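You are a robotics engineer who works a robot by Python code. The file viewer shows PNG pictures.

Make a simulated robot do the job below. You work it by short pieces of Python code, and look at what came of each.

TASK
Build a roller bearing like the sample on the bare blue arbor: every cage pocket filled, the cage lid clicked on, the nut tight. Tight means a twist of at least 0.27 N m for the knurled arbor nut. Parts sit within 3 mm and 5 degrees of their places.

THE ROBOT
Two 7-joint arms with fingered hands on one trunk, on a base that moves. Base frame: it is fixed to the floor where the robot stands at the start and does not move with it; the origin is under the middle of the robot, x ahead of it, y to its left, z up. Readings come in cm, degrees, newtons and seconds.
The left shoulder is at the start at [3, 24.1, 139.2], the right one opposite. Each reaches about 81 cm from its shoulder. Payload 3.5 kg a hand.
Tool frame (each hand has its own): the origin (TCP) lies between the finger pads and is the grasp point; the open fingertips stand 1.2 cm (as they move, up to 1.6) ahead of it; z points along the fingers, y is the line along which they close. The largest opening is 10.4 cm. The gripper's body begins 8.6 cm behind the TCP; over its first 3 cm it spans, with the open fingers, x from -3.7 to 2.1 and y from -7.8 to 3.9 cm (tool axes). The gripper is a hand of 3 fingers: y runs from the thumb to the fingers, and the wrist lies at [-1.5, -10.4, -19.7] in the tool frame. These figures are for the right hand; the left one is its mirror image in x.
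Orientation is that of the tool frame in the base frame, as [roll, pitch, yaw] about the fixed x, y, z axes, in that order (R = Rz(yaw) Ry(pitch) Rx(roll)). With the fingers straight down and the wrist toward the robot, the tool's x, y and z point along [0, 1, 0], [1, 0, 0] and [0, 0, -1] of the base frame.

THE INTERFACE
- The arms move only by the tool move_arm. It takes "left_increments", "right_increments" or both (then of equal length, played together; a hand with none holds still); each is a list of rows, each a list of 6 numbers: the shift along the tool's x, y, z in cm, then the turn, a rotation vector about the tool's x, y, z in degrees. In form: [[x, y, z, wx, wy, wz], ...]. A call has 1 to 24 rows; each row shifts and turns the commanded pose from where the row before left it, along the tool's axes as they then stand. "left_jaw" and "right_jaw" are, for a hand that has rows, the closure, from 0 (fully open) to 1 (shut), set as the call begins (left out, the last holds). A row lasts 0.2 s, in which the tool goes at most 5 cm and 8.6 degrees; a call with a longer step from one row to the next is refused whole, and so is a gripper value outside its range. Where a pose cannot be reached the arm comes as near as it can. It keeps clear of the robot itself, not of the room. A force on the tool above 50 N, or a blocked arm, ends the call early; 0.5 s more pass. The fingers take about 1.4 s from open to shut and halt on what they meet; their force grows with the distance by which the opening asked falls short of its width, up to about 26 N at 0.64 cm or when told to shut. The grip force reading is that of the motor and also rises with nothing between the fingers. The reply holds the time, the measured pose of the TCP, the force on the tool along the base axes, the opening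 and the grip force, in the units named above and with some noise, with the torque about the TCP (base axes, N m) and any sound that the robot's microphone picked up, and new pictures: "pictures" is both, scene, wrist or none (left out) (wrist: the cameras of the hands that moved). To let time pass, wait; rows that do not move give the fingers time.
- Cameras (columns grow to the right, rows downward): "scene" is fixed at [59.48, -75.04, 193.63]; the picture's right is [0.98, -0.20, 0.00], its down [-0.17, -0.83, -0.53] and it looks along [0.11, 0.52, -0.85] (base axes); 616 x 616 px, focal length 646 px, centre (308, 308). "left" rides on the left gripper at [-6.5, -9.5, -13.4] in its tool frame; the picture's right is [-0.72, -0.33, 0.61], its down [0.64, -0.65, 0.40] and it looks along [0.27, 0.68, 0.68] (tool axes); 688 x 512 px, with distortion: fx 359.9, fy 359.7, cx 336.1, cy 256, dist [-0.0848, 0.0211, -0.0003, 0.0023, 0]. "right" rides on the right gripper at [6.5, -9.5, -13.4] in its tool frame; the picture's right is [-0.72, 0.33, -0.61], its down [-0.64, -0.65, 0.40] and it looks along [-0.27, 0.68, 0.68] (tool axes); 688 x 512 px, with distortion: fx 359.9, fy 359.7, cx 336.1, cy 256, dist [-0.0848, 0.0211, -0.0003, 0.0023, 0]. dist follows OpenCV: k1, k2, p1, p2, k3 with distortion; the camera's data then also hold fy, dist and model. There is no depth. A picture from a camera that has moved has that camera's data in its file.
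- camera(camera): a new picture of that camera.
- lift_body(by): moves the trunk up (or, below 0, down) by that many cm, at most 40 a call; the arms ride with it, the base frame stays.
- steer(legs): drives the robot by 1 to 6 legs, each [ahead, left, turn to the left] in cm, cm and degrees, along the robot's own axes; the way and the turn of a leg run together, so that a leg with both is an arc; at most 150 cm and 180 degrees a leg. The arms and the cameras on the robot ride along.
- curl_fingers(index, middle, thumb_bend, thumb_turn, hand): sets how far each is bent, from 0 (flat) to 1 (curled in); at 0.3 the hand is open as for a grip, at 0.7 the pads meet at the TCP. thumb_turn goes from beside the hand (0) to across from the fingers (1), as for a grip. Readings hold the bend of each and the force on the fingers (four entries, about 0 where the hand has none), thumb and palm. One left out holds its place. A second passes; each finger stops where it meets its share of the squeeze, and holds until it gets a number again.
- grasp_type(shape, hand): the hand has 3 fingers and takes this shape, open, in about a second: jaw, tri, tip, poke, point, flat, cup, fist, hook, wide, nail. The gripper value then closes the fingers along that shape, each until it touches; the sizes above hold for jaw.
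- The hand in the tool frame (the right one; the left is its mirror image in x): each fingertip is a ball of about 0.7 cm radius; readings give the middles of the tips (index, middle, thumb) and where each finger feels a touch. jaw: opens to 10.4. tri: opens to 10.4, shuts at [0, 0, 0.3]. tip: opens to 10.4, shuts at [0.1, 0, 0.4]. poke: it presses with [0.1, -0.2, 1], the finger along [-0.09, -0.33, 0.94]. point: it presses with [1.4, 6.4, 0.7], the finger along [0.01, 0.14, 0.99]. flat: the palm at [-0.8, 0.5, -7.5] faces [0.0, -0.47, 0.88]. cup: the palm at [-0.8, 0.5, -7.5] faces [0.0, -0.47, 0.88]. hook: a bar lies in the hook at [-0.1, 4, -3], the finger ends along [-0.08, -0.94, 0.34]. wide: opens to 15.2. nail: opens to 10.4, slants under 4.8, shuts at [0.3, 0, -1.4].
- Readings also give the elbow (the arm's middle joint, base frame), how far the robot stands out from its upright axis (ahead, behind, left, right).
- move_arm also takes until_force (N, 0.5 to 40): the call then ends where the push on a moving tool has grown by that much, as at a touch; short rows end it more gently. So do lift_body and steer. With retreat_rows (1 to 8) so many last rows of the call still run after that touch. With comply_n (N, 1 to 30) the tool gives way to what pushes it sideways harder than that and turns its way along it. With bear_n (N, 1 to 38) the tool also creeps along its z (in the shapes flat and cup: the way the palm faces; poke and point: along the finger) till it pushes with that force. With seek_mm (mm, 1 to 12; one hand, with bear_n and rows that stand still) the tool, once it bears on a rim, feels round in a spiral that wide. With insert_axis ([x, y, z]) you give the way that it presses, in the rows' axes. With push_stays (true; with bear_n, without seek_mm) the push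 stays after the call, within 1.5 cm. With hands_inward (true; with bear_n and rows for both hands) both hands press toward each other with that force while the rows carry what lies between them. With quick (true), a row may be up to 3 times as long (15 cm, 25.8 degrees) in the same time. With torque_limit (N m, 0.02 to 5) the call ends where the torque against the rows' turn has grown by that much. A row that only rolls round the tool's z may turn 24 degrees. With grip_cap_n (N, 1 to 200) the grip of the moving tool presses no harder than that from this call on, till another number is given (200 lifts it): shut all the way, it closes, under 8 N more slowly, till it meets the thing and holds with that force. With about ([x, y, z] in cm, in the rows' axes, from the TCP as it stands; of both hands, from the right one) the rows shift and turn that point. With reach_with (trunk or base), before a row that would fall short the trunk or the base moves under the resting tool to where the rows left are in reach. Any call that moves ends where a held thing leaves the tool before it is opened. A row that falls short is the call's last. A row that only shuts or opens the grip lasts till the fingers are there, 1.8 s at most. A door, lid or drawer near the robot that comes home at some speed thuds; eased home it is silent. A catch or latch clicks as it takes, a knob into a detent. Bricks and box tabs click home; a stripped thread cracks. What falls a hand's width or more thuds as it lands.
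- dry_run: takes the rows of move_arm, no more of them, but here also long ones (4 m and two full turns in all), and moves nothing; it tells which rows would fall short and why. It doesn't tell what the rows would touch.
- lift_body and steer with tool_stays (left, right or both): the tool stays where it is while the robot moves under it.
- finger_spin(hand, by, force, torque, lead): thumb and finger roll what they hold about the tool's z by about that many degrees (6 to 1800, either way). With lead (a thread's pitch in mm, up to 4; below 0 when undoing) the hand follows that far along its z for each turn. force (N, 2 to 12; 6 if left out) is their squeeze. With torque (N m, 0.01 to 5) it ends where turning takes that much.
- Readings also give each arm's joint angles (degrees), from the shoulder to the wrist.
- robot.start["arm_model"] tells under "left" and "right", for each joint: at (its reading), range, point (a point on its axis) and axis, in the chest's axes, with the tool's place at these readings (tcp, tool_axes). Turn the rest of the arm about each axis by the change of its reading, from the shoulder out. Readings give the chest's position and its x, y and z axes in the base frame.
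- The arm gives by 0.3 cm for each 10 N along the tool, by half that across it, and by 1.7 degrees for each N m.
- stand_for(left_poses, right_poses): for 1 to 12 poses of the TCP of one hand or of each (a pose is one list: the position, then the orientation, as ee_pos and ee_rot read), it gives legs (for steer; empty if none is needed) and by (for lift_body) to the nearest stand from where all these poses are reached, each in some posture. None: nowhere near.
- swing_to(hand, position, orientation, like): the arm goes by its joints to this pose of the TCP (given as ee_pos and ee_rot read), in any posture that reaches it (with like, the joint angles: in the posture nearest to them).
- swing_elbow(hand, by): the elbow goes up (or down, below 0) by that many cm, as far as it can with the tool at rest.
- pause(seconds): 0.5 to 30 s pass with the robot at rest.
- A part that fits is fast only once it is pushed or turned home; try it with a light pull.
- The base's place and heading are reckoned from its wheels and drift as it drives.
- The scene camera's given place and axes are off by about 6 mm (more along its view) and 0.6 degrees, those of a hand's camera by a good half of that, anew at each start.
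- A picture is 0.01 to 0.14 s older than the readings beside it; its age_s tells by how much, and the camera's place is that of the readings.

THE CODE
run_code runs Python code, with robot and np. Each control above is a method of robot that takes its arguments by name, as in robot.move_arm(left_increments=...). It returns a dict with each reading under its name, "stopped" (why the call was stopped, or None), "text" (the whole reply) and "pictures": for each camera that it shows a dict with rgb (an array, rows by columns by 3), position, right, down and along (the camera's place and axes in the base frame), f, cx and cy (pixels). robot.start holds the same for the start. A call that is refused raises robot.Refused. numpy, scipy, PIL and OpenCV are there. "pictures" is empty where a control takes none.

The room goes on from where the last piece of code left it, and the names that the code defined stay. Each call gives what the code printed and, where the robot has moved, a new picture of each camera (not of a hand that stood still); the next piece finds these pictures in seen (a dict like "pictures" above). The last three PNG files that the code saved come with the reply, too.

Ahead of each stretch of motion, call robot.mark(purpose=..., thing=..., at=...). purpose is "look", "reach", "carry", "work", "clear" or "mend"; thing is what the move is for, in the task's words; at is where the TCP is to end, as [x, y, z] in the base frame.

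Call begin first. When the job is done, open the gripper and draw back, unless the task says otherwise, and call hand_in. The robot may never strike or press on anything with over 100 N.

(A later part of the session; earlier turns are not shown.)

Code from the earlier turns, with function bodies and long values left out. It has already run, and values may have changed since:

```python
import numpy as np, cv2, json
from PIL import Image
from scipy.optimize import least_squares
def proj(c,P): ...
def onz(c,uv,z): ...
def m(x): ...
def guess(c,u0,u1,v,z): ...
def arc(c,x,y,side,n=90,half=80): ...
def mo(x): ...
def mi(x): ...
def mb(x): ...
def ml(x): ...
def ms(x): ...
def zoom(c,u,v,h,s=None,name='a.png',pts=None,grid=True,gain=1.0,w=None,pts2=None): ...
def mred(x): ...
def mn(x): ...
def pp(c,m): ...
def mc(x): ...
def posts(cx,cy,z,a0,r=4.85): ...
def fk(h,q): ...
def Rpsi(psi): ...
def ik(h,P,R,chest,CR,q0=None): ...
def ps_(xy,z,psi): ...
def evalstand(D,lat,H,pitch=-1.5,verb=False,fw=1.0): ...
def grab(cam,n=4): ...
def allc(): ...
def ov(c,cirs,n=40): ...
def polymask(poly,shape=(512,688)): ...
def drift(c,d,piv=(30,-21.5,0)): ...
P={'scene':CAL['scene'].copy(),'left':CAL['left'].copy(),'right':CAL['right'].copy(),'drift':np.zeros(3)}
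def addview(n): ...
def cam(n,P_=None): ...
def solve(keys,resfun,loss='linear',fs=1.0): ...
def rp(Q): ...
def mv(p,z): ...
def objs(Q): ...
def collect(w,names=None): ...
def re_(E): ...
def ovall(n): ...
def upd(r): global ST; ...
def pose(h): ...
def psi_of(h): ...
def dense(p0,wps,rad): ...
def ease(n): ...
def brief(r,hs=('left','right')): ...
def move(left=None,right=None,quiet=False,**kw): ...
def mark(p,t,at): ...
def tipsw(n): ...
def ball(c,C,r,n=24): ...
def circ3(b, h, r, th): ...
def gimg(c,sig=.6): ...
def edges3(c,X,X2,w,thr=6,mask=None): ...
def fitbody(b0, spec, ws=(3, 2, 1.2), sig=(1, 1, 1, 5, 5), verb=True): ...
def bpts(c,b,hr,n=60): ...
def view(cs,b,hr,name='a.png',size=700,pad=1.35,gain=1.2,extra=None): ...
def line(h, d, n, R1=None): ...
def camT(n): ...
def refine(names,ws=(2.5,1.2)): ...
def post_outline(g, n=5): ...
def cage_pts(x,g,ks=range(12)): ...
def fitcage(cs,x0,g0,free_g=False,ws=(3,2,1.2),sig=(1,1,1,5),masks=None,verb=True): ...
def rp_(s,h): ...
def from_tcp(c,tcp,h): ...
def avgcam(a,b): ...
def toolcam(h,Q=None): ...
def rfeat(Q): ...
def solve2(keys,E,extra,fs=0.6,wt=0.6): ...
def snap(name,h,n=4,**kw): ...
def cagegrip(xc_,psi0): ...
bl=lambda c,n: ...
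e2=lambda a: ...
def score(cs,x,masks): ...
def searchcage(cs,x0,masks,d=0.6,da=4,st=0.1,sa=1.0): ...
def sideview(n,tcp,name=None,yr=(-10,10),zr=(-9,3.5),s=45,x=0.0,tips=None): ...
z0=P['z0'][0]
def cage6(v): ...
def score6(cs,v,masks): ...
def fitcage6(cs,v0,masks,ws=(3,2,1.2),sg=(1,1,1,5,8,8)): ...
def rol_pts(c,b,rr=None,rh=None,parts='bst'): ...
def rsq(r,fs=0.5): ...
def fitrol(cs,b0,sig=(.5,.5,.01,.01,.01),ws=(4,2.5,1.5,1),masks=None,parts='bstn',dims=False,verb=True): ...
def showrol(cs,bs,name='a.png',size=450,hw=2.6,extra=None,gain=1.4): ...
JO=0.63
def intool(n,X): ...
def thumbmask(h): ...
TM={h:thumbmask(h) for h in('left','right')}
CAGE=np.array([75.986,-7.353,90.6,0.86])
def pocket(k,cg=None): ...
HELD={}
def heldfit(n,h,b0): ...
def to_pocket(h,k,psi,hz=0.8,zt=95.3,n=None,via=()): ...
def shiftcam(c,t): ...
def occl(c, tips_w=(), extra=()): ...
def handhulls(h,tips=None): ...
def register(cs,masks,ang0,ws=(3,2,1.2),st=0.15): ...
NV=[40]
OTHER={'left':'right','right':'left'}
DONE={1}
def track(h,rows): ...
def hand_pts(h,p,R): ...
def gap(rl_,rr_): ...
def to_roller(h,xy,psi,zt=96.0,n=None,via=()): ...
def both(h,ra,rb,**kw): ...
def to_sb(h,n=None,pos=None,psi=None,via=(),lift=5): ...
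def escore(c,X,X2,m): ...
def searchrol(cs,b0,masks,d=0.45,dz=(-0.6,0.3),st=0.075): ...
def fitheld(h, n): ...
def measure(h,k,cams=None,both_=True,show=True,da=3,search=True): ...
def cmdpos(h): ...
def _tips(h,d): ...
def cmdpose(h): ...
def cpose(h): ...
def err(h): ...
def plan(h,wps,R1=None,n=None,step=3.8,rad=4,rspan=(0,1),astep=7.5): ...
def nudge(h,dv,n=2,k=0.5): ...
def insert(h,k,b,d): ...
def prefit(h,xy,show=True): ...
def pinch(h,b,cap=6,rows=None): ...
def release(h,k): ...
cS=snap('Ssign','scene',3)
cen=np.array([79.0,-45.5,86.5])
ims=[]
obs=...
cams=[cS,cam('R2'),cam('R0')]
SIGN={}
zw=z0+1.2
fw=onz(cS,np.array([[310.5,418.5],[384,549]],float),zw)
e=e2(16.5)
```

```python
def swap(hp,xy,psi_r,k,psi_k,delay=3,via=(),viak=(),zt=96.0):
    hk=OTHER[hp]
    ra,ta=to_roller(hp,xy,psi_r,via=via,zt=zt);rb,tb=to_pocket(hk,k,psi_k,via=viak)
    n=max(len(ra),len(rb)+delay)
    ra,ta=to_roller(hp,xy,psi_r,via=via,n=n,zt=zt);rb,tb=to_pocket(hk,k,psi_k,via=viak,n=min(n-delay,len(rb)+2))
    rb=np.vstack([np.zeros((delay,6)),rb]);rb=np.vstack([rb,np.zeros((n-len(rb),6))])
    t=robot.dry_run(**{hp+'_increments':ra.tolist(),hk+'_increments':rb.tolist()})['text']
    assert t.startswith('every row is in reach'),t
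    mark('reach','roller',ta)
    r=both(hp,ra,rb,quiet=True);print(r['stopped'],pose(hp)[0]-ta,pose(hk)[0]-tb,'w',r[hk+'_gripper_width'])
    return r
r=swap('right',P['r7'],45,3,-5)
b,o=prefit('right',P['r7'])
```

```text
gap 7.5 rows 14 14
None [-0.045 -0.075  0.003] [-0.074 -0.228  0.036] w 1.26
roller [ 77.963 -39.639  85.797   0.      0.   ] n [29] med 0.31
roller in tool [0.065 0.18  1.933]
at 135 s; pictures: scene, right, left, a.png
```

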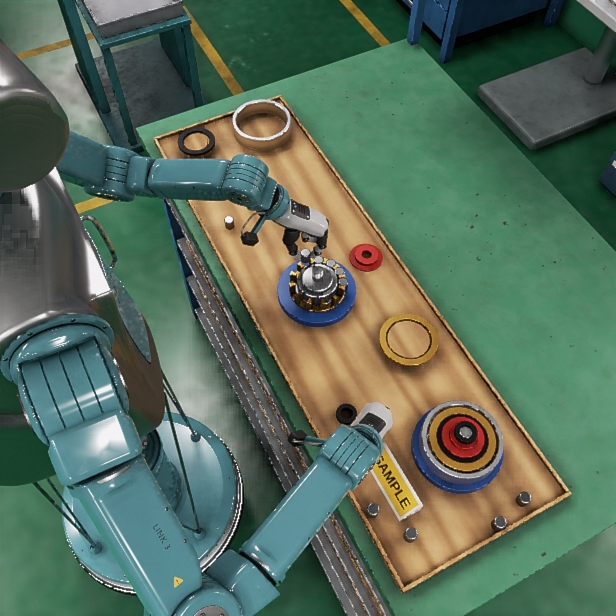

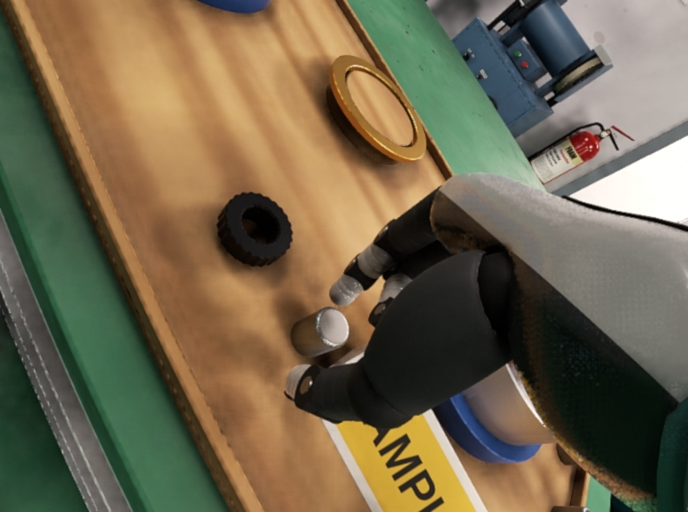

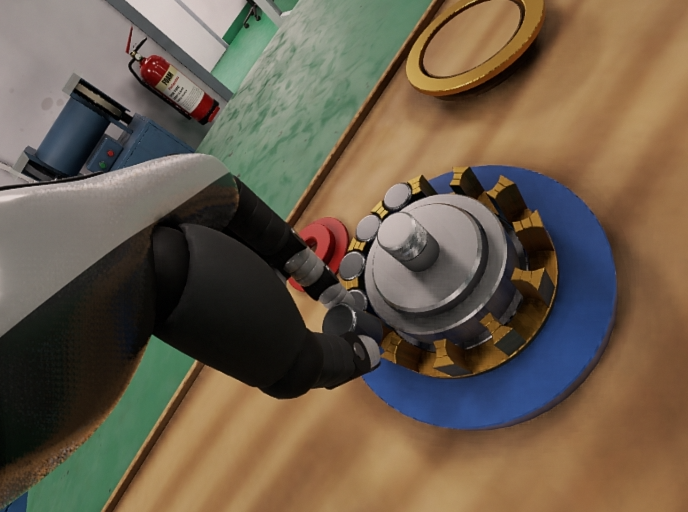

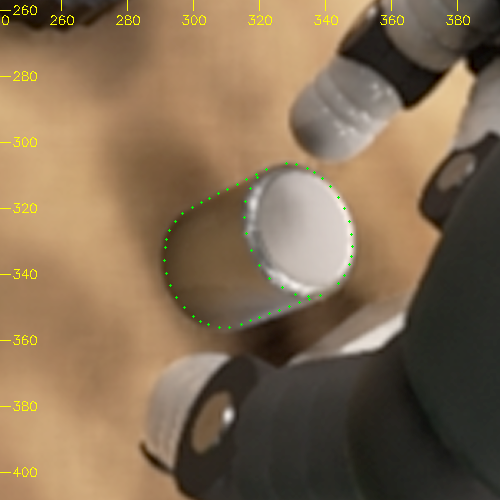

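```python
NUTV=[f'R{NV[0]}'];print(NUTV)
def fetch(h,b,pos,psi,lift=4,via=()):
    r,bb=pinch(h,b)
    assert 1.15<r[h+'_gripper_width']<2.0
    rows=to_sb(h,pos=pos,psi=psi,lift=lift,via=via)
    mark('carry','roller',pos)
    g=gap(rows,np.zeros_like(rows)) if h=='left' else gap(np.zeros_like(rows),rows)
    print('gap',g.min());assert g.min()>2
    r=move(**{h:rows},quiet=True);print(r['stopped'],r[h+'_gripper_width'])
    return r
r=fetch('right',b,(75.5,-23.5,95.5),58,lift=5)
b,d,cs=measure('left',3)
```

```text
['R58']
pinch w 1.86 ff None tips [[-0.05, 1.53, 0.25], [-0.98, -0.38, -5.18], [0.07, -1.54, 0.23]]
roller [ 77.959 -39.738  85.797   0.      0.   ] n [15] med 0.23
held right [-0.023  0.1    1.943]
shift [-0.004 -0.099]
gap 12.0
None 1.87
register ang 0.71 [ 0.129  0.098 -0.118  0.048  0.067  0.066] n [168, 147] med 0.31
roller [74.475 -2.726 91.472 -1.443  1.039] n [24, 49] med 0.38
pocket 3 at 105.7: offset [-0.185 -0.09 ] radial -0.04 tang 0.20 height 0.87 tilt [-1.443  1.039]  held [-0.024 -0.37   1.651] (was [-0.043 -0.133  1.784])
at 139 s; pictures: scene, right, a.png
```

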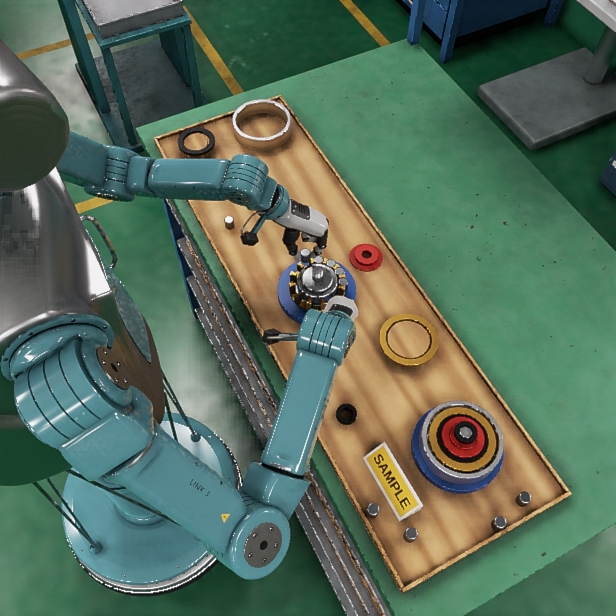

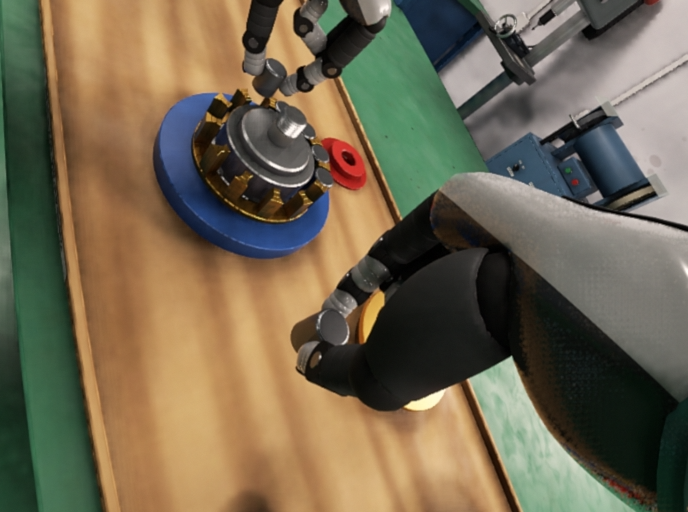

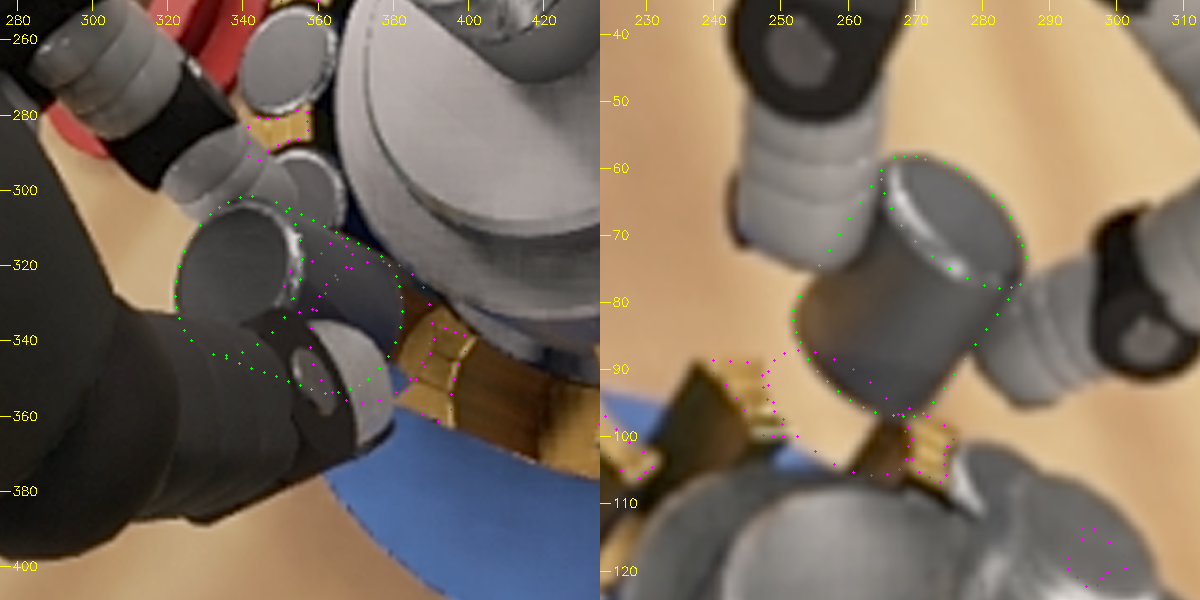

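```python
def ins(h,k,b,d):
    p0=pose(h)[0];r=insert(h,k,b,d);dep=-(pose(h)[0][2]-p0[2])-(b[2]-CAGE[2]);print('depth',round(dep,2));return r,dep
print(err('left'))
r,dep=ins('left',3,b,d)
if dep<0.3 or r['stopped']: b,d,cs=measure('left',3)
```

```text
[-0.066 -0.208  0.052]
insert left asked [ 0.165  0.028 -1.292] got [ 0.19  0.29 -0.76] F [-1.6, -2.0, 0.5] stopped in row 5 (left hand): the force on the tool changed by as much as was asked; the commanded pose now lies on the row's line, as far along as the tool got
depth -0.11
register ang 0.52 [ 0.191 -0.025 -0.103  0.059 -0.007 -0.001] n [155, 148] med 0.33
roller [74.702 -2.643 90.601 -1.145  1.382] n [27, 48] med 0.25
pocket 3 at 105.5: offset [ 0.027 -0.011] radial -0.02 tang -0.02 height 0.00 tilt [-1.145  1.382]  held [-0.11  -0.387  1.776] (was [-0.024 -0.37   1.651])
at 140 s; pictures: scene, left, a.png
```

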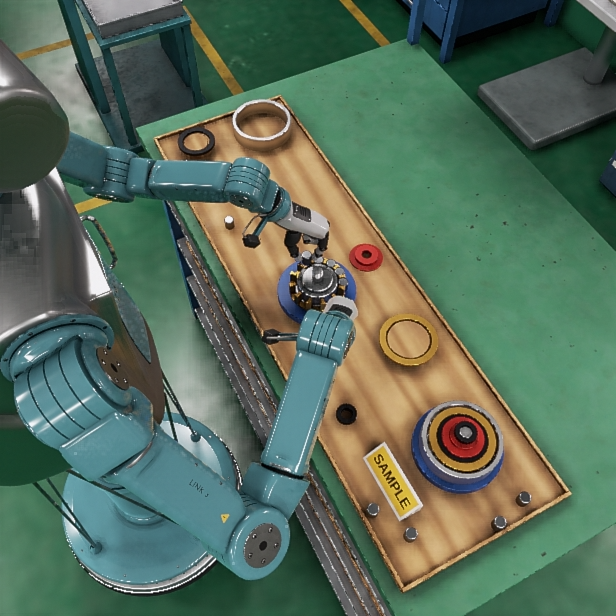

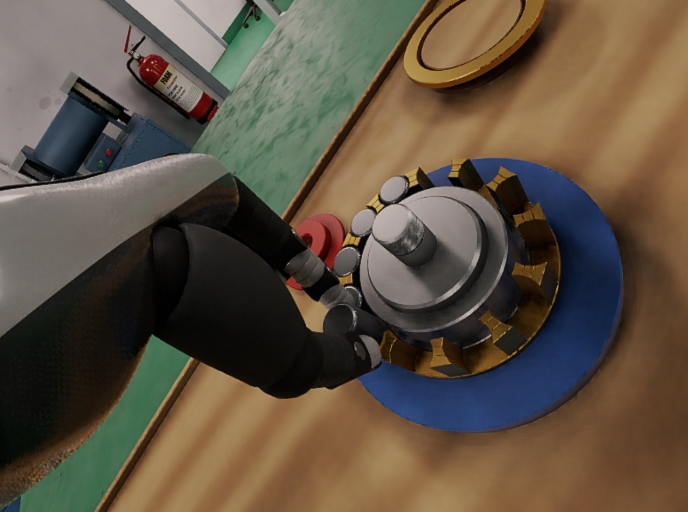

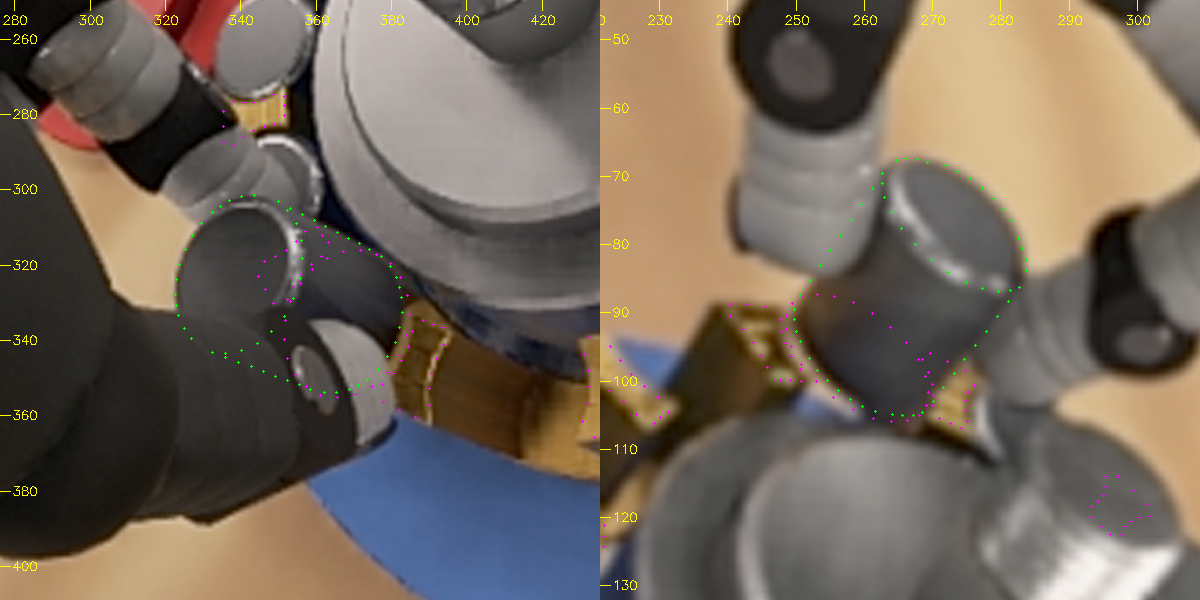

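```python
def slide(h,dv,nz=3,F=3):
    p0=pose(h)[0];mark('carry','roller',p0+np.r_[dv,-0.6])
    rows=np.vstack([line(h,np.r_[dv,0],2),np.zeros((nz,6))])
    r=move(**{h:rows},bear_n=F,quiet=True);print('slide',pose(h)[0]-p0,r[h+'_ft_force'],r['stopped']);return r
print(err('left'))
r=slide('left',np.array([-0.03,-0.07]))
```

```text
[-0.024  0.031  0.088]
slide [ 0.09 -0.06 -0.35] [-0.4, -0.4, -0.5] None
at 142 s; pictures: scene, left
```

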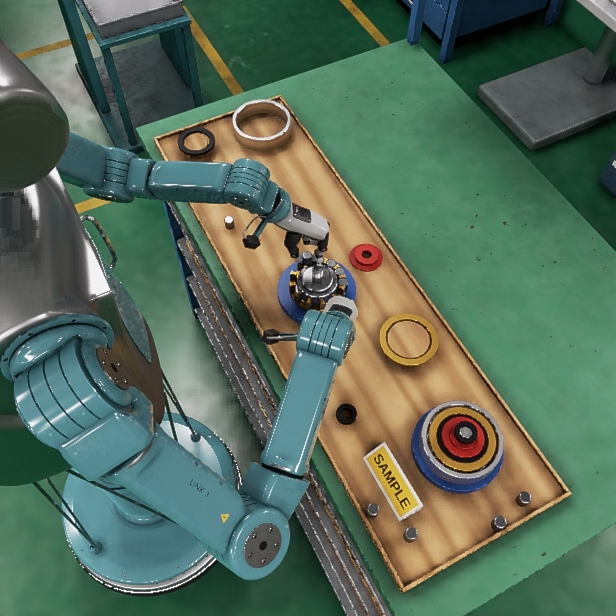

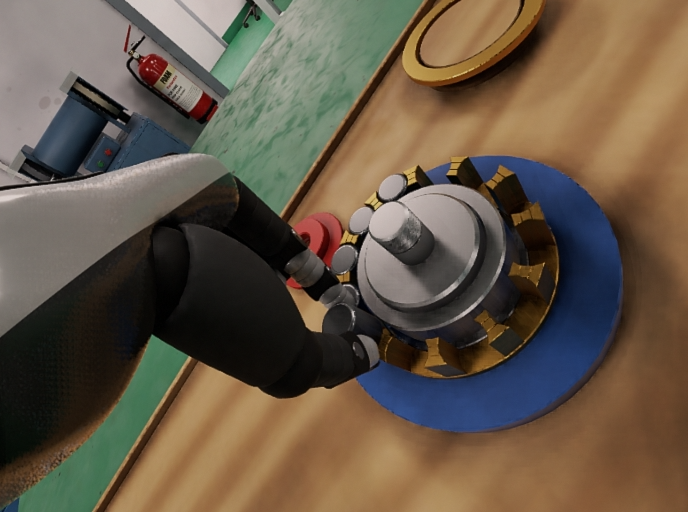

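```python
def release(h,k,dz=0):
    mark('clear','roller',pose(h)[0])
    r=move(**{h:line(h,[0,0,-dz],1) if dz else np.zeros((1,6)),h+'_jaw':JO},quiet=True);DONE.add(k)
    print('released',r[h+'_gripper_width'],[l for l in r['text'].split('\n') if 'sound' in l.lower() or 'heard' in l.lower()])
release('left',3,0.1)
```

```text
released 1.37 []
at 143 s; pictures: scene, left
```

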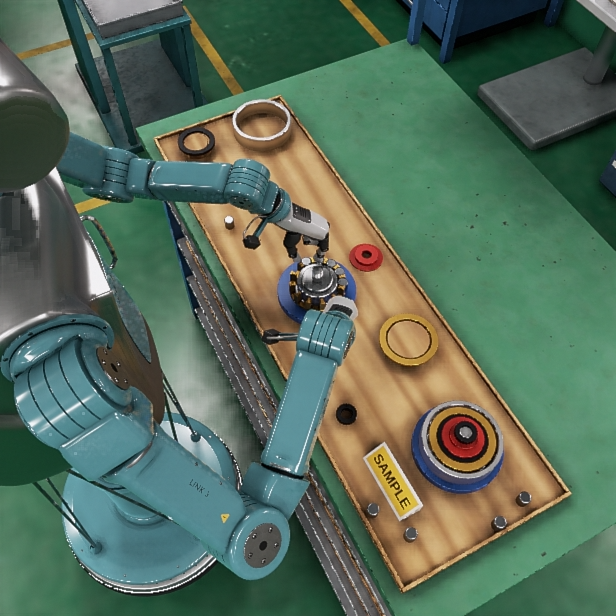

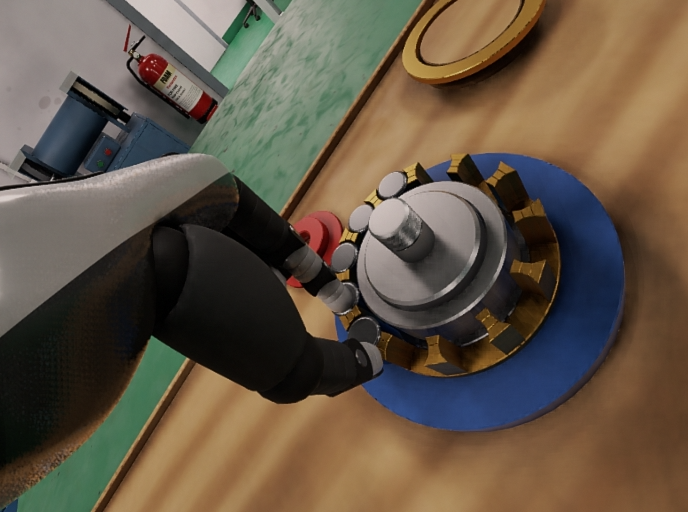

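```python
r=swap('left',P['r1'],-30,10,50,delay=2)
print(r['left_gripper_width'])
b,o=prefit('left',P['r1'])
```

```text
gap 12.2 rows 10 10
None [-0.008 -0.082 -0.017] [ 0.189  0.128 -0.163] w 1.87
3.84
roller [61.117 12.8   85.797 -0.     0.   ] n [26] med 0.26
roller in tool [ 0.147 -0.044  1.913]
at 145 s; pictures: scene, right, left, a.png
```

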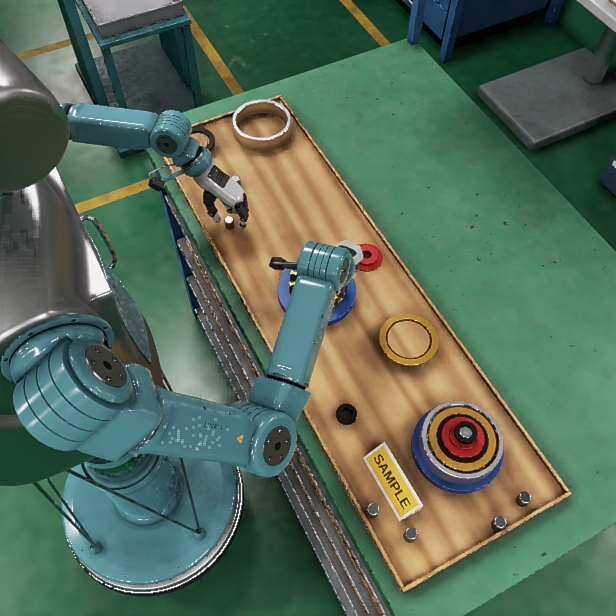

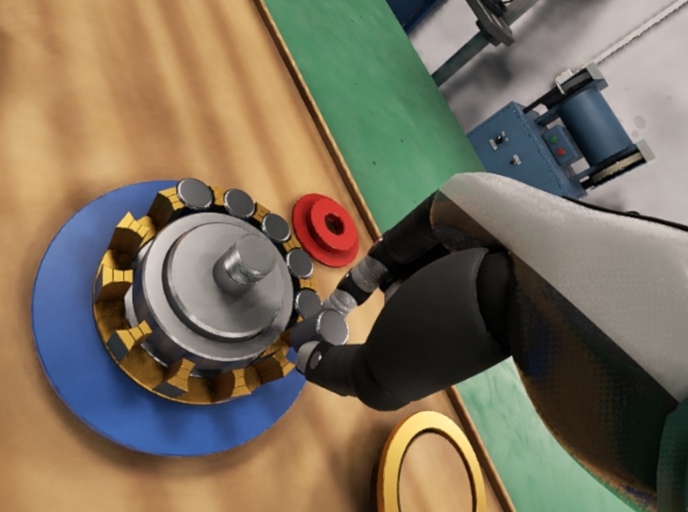

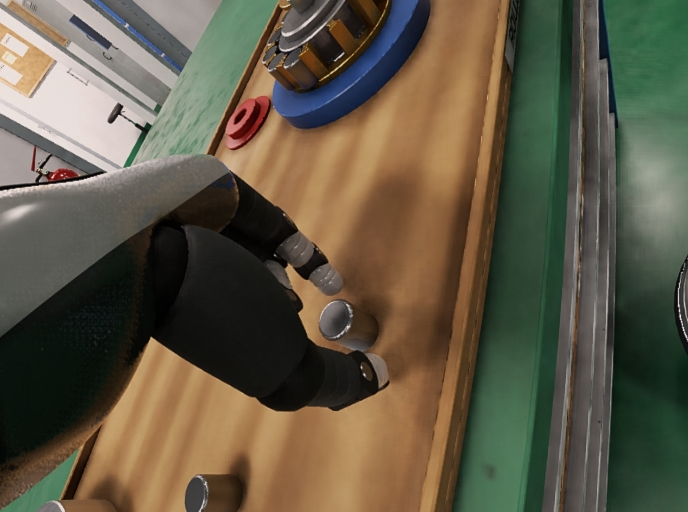

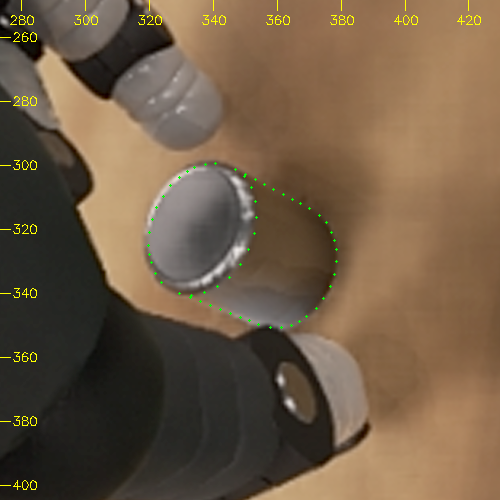

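```python
def pinch(h,b,cap=6):
    p,R=pose(h);o=R.T@(b[:3]-p);dx=o[0]-(-0.06 if h=='left' else 0.0)
    mark('reach','roller',p)
    if abs(dx)>0.16 or abs(o[1])>0.45:
        rows=np.vstack([[dx,o[1]*0.7,0,0,0,0],np.zeros((6,6))])
    else: rows=np.zeros((1,6))
    r=move(**{h:rows,h+'_jaw':1.0},grip_cap_n=cap,quiet=True)
    print('pinch w',r[h+'_gripper_width'],'ff',r.get(h+'_finger forces'),'tips',r[h+'_fingertips'])
    ff=r[h+'_finger forces']
    assert ff[0]>3.5 and ff[4]>3.5
    NV[0]+=1;n=f'{h[0].upper()}{NV[0]}';snap(n,h,3)
    bb=heldfit(n,h,b);print('shift',bb[:2]-b[:2])
    return r,bb
r=fetch('left',b,(70,6.5,95.5),-42,lift=4)
b,d,cs=measure('right',10)
```

```text
pinch w 1.71 ff [5.2, 0.0, 0.0, 0.0, 5.2, 0.0] tips [[-0.04, 1.57, 0.38], [0.93, -0.26, -5.4], [0.04, -1.51, 0.35]]
roller [61.256 12.797 85.797 -0.     0.   ] n [17] med 0.26
held left [-0.145  0.157  2.033]
shift [ 0.138 -0.003]
gap 10.5
None 1.72
register ang -0.43 [ 0.04  -0.023 -0.083  0.06   0.057 -0.028] n [170, 163] med 0.34
roller [ 79.43  -10.692  91.265   1.761   2.584] n [31, 36] med 0.38
pocket 10 at 314.6: offset [0.005 0.152] radial -0.10 tang 0.11 height 0.66 tilt [1.761 2.584]  held [ 0.192 -0.075  1.862] (was [-0.023  0.1    1.943])
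at 149 s; pictures: scene, left, a.png
```

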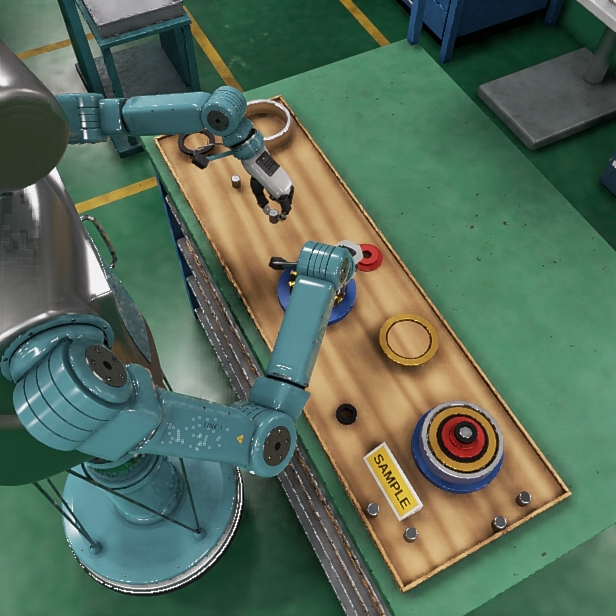

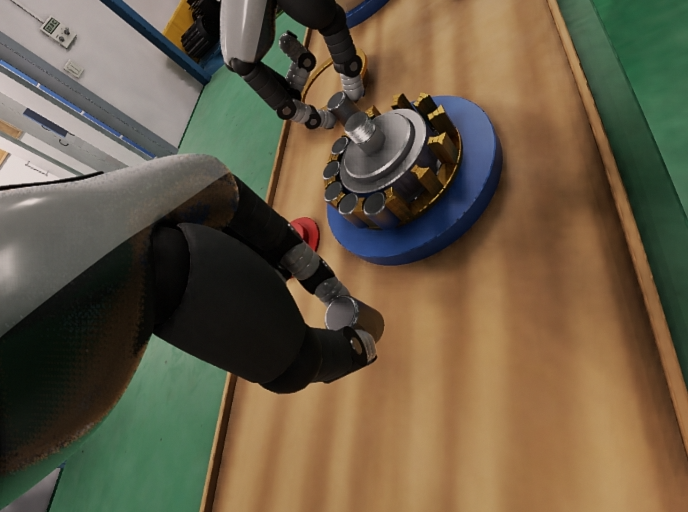

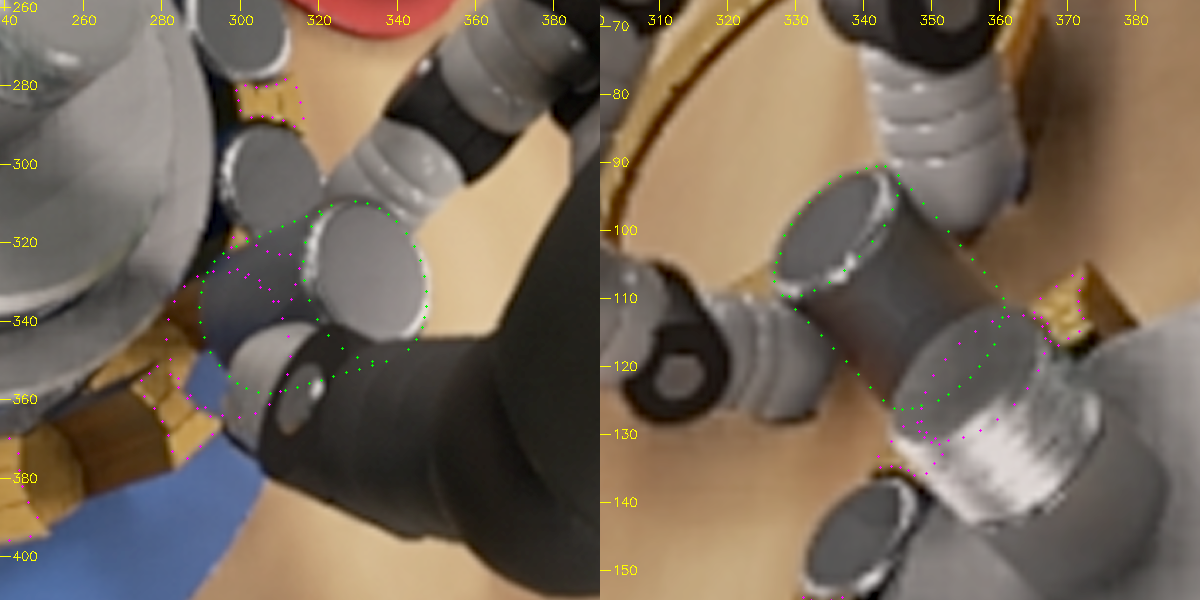

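```python
print(err('right'))
r,dep=ins('right',10,b,d*0.85)
if dep<0.4 or r['stopped']: b,d,cs=measure('right',10)
else: release('right',10)
```

```text
[ 0.179  0.121 -0.125]
insert right asked [ 0.049 -0.093 -1.296] got [-0.12 -0.16 -1.13] F [0.3, 0.3, -0.8] None
depth 0.47
released 3.92 []
at 152 s; pictures: scene, right
```

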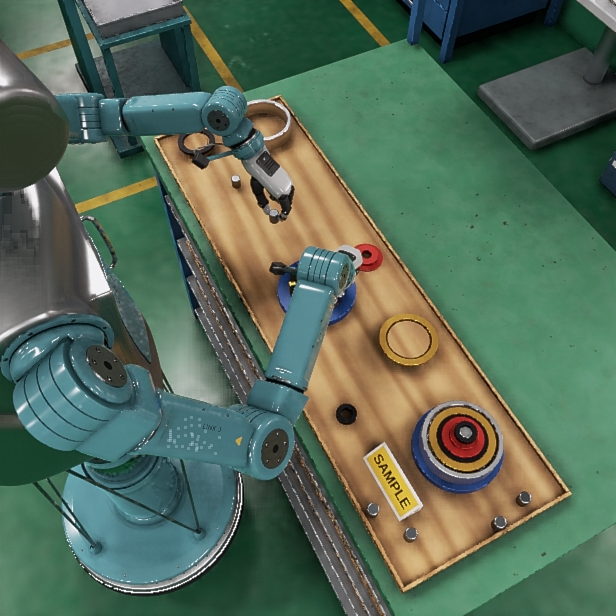

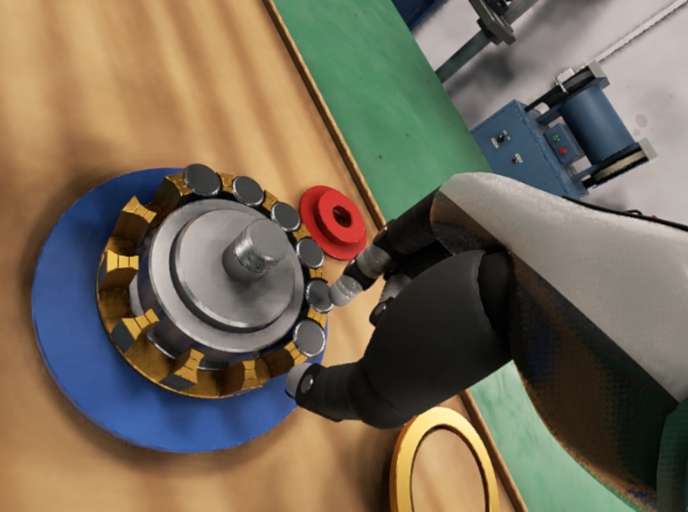

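```python
r=swap('right',P['r9'],30,7,-40,delay=5)
b,o=prefit('right',P['r9'])
```

```text
gap 10.8 rows 17 17
None [ 0.072  0.109 -0.207] [-0.138 -0.06  -0.003] w 1.72
roller [ 81.452 -55.924  85.798   0.     -0.   ] n [33] med 0.39
roller in tool [0.066 0.067 1.723]
at 156 s; pictures: scene, right, left, a.png
```

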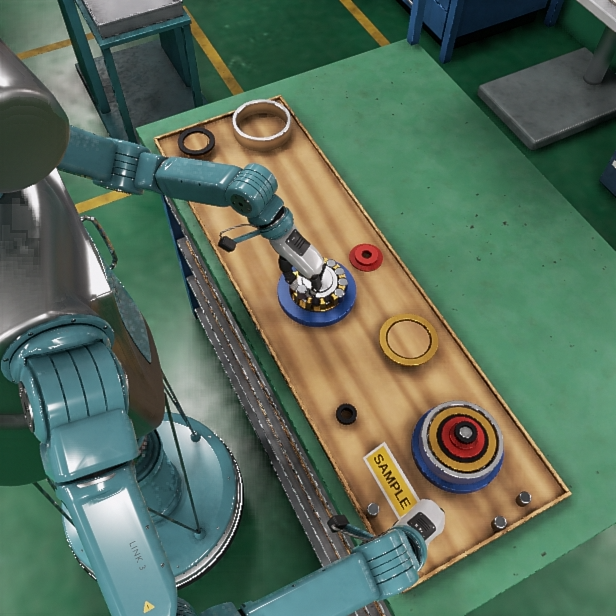

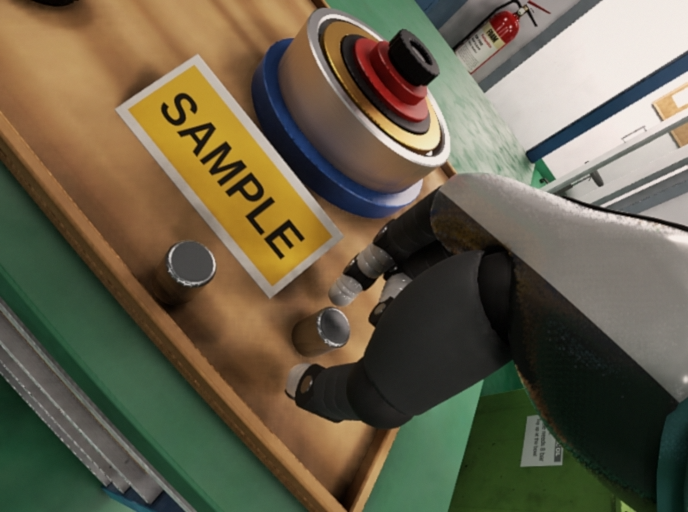

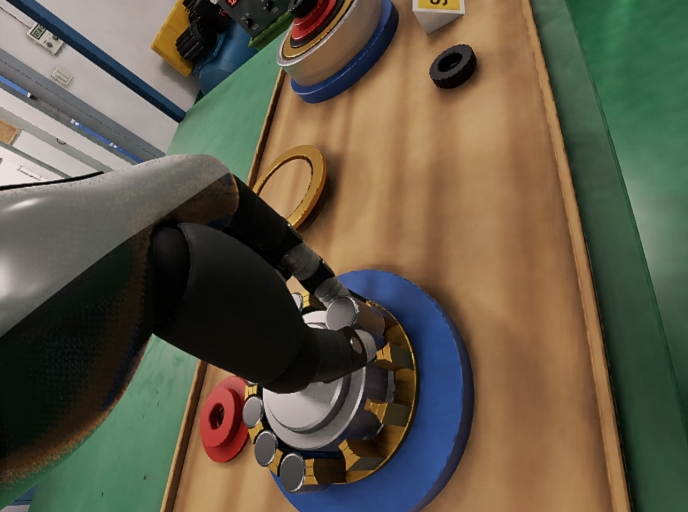

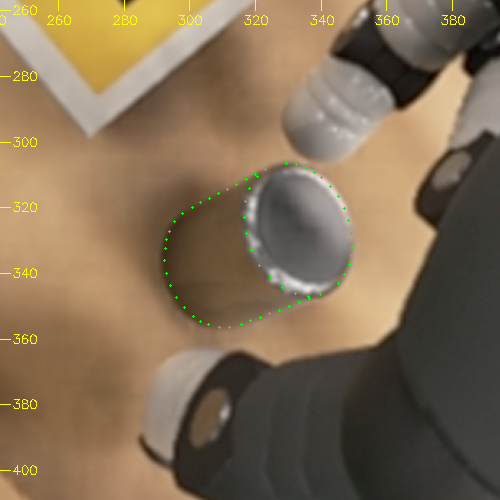

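```python
SAMV=f'R{NV[0]}';c=cam(SAMV)
b8=fitrol([c],searchrol([c],np.r_[P['r8'],z0,0,0],[TM['right']],d=0.6,dz=(0,0)),masks=[TM['right']],ws=(2,1.5,1));P['r8']=b8[:2]
def pinch(h,b,cap=6):
    p,R=pose(h);o=R.T@(b[:3]-p);dx=o[0]-(-0.06 if h=='left' else 0.0);dz=o[2]-1.93
    mark('reach','roller',p)
    if abs(dx)>0.16 or abs(o[1])>0.45 or abs(dz)>0.18:
        rows=np.vstack([[dx,o[1]*0.7,dz*0.7,0,0,0],np.zeros((6,6))])
    else: rows=np.zeros((1,6))
    r=move(**{h:rows,h+'_jaw':1.0},grip_cap_n=cap,quiet=True)
    print('pinch w',r[h+'_gripper_width'],'ff',r.get(h+'_finger forces'),'tips',r[h+'_fingertips'])
    ff=r[h+'_finger forces']
    assert ff[0]>3.5 and ff[4]>3.5
    NV[0]+=1;n=f'{h[0].upper()}{NV[0]}';snap(n,h,3)
    bb=heldfit(n,h,b);print('shift',bb[:2]-b[:2])
    return r,bb
r=fetch('right',b,(76.5,-27,95.5),58,lift=7)
b,d,cs=measure('left',7)
```

```text
roller [ 76.427 -51.032  85.797  -0.      0.   ] n [31] med 0.45
pinch w 1.59 ff [5.4, 0.0, 0.0, 0.0, 5.1, 0.1] tips [[0.03, 1.4, 0.41], [-0.91, -0.36, -5.16], [0.05, -1.58, 0.32]]
roller [ 81.373 -56.209  85.797   0.      0.   ] n [16] med 0.22
held right [ 0.021 -0.04   1.933]
shift [-0.079 -0.284]
gap 7.9
None 1.58
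register ang -0.44 [ 0.071  0.014 -0.037  0.004 -0.043 -0.012] n [95, 108] med 0.37
roller [ 72.187 -11.023  91.637  -0.001   0.055] n [29, 46] med 0.39
pocket 7 at 224.6: offset [-0.307 -0.232] radial 0.38 tang -0.05 height 1.04 tilt [-0.001  0.055]  held [-0.436  0.092  1.755] (was [-0.145  0.157  2.033])
at 161 s; pictures: scene, right, a.png
```

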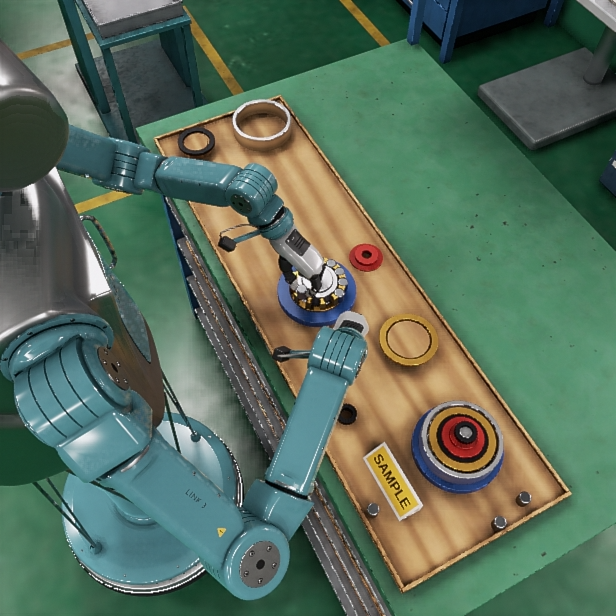

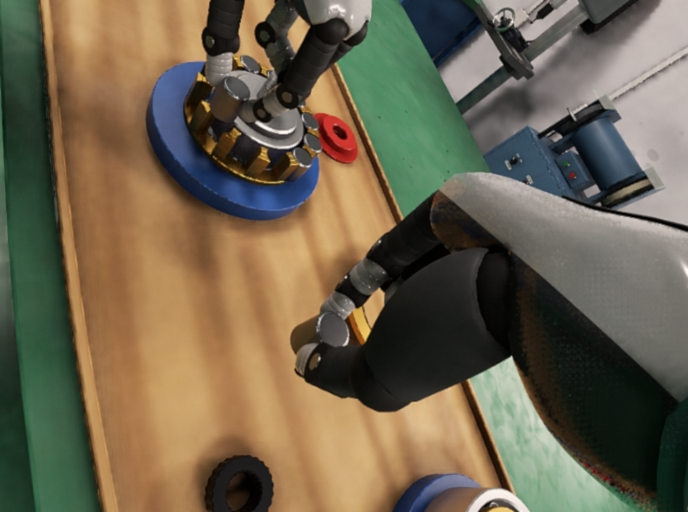

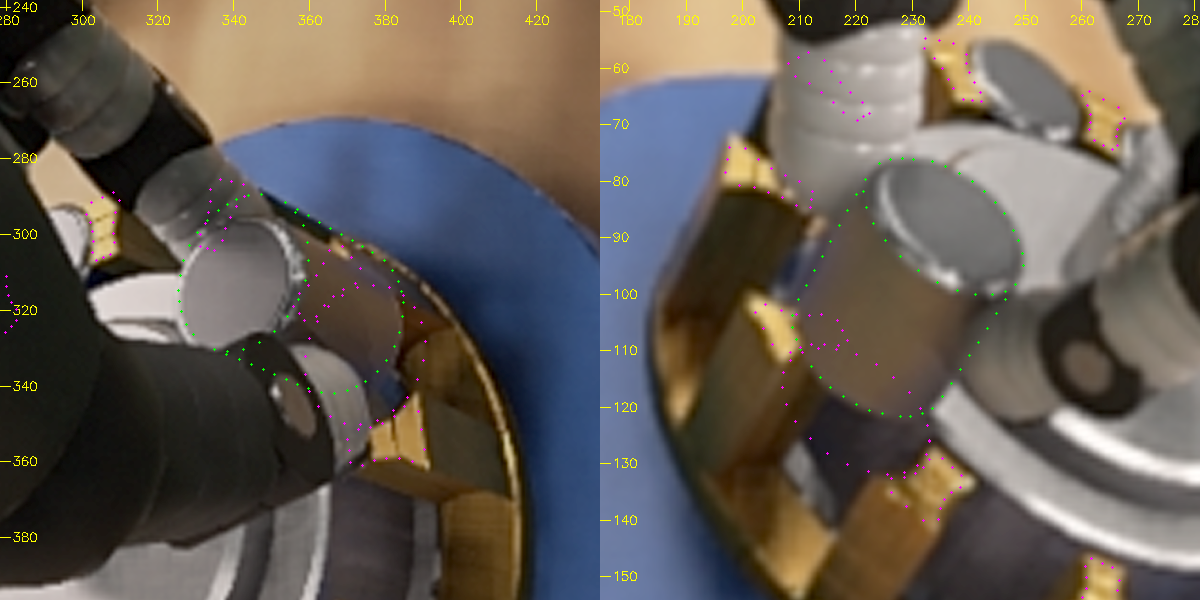

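```python
HELD['left']=np.array([-0.145,0.1,1.95])
cs0=[cam(f'L{NV[0]}'),cam(f'R{NV[0]}')]
b,d,cs=measure('left',7,cams=cs0,search=False)
```

```text
register ang -0.44 [ 0.071  0.014 -0.038  0.002 -0.044 -0.009] n [95, 107] med 0.36
roller [ 72.226 -10.837  91.5    -0.064   0.853] n [32, 45] med 0.4
pocket 7 at 224.6: offset [-0.269 -0.046] radial 0.22 tang -0.16 height 0.90 tilt [-0.064  0.853]  held [-0.27   0.003  1.891] (was [-0.145  0.1    1.95 ])
at 161 s; pictures: a.png
```

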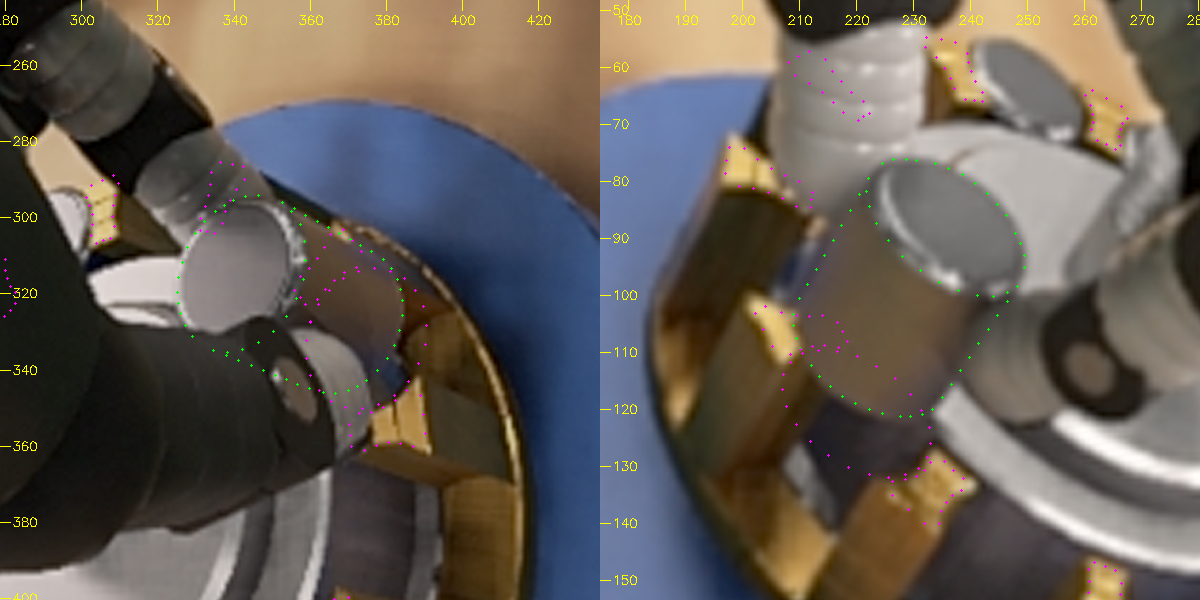

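```python
def insert(h,k,b,d,ke=0.7):
    dep=HELD[h][2]-1.15-0.08;hz=b[2]-CAGE[2];p0=pose(h)[0]
    lat=np.r_[-d,0]+ke*err(h)*[1,1,0]
    dz1=-max(0.0,hz-0.25);dz2=-(hz+dz1+dep)+0.5*err(h)[2];n=int(np.ceil(-dz2/0.25))
    mark('carry','roller',p0+[0,0,-(hz+dep)])
    rows=np.vstack([line(h,lat+[0,0,dz1],1),np.zeros((1,6)),line(h,[0,0,dz2],n)])
    r=move(**{h:rows},until_force=3.0,quiet=True)
    print('insert',h,'asked',lat+[0,0,dz1+dz2],'got',pose(h)[0]-p0,'F',r[h+'_ft_force'],r['stopped'])
    return r
print(err('left'))
r,dep=ins('left',7,b,d)
if dep<0.4 or r['stopped']: b,d,cs=measure('left',7,search=False)
else: release('left',7)
```

```text
[-0.131 -0.071  0.025]
insert left asked [ 0.177 -0.004 -1.549] got [ 0.26  0.06 -1.57] F [0.1, 1.6, -1.1] None
depth 0.67
released 3.84 []
at 164 s; pictures: scene, left
```

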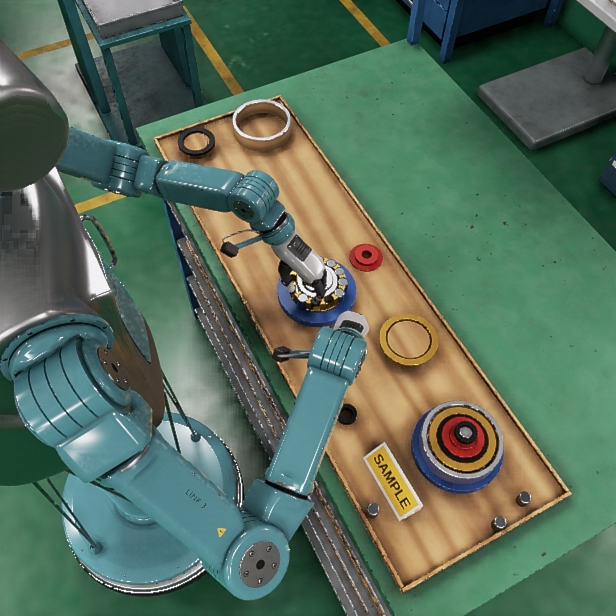

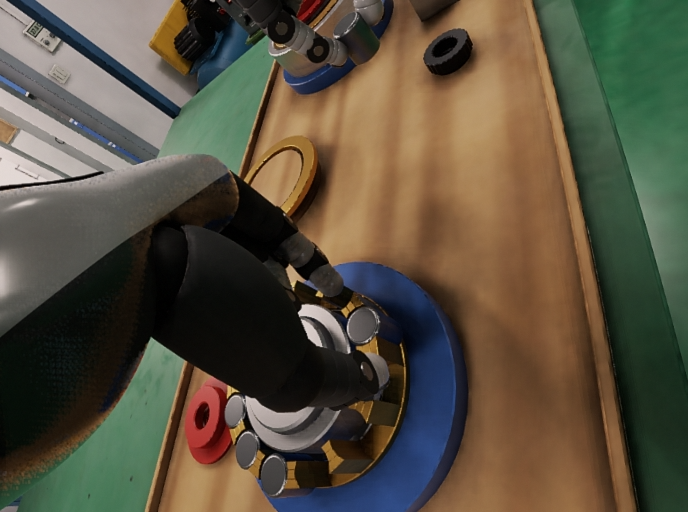

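```python
r=swap('left',P['r0'],-20,9,35,delay=3)
b,o=prefit('left',P['r0']);OUTV=f'L{NV[0]}'
```

```text
gap 7.7 rows 14 14
None [ 0.126 -0.052 -0.087] [-0.093  0.21   0.117] w 1.58
roller [64.003 24.158 85.797  0.     0.   ] n [18] med 0.2
roller in tool [ 0.094 -0.237  1.843]
at 167 s; pictures: scene, right, left, a.png
```

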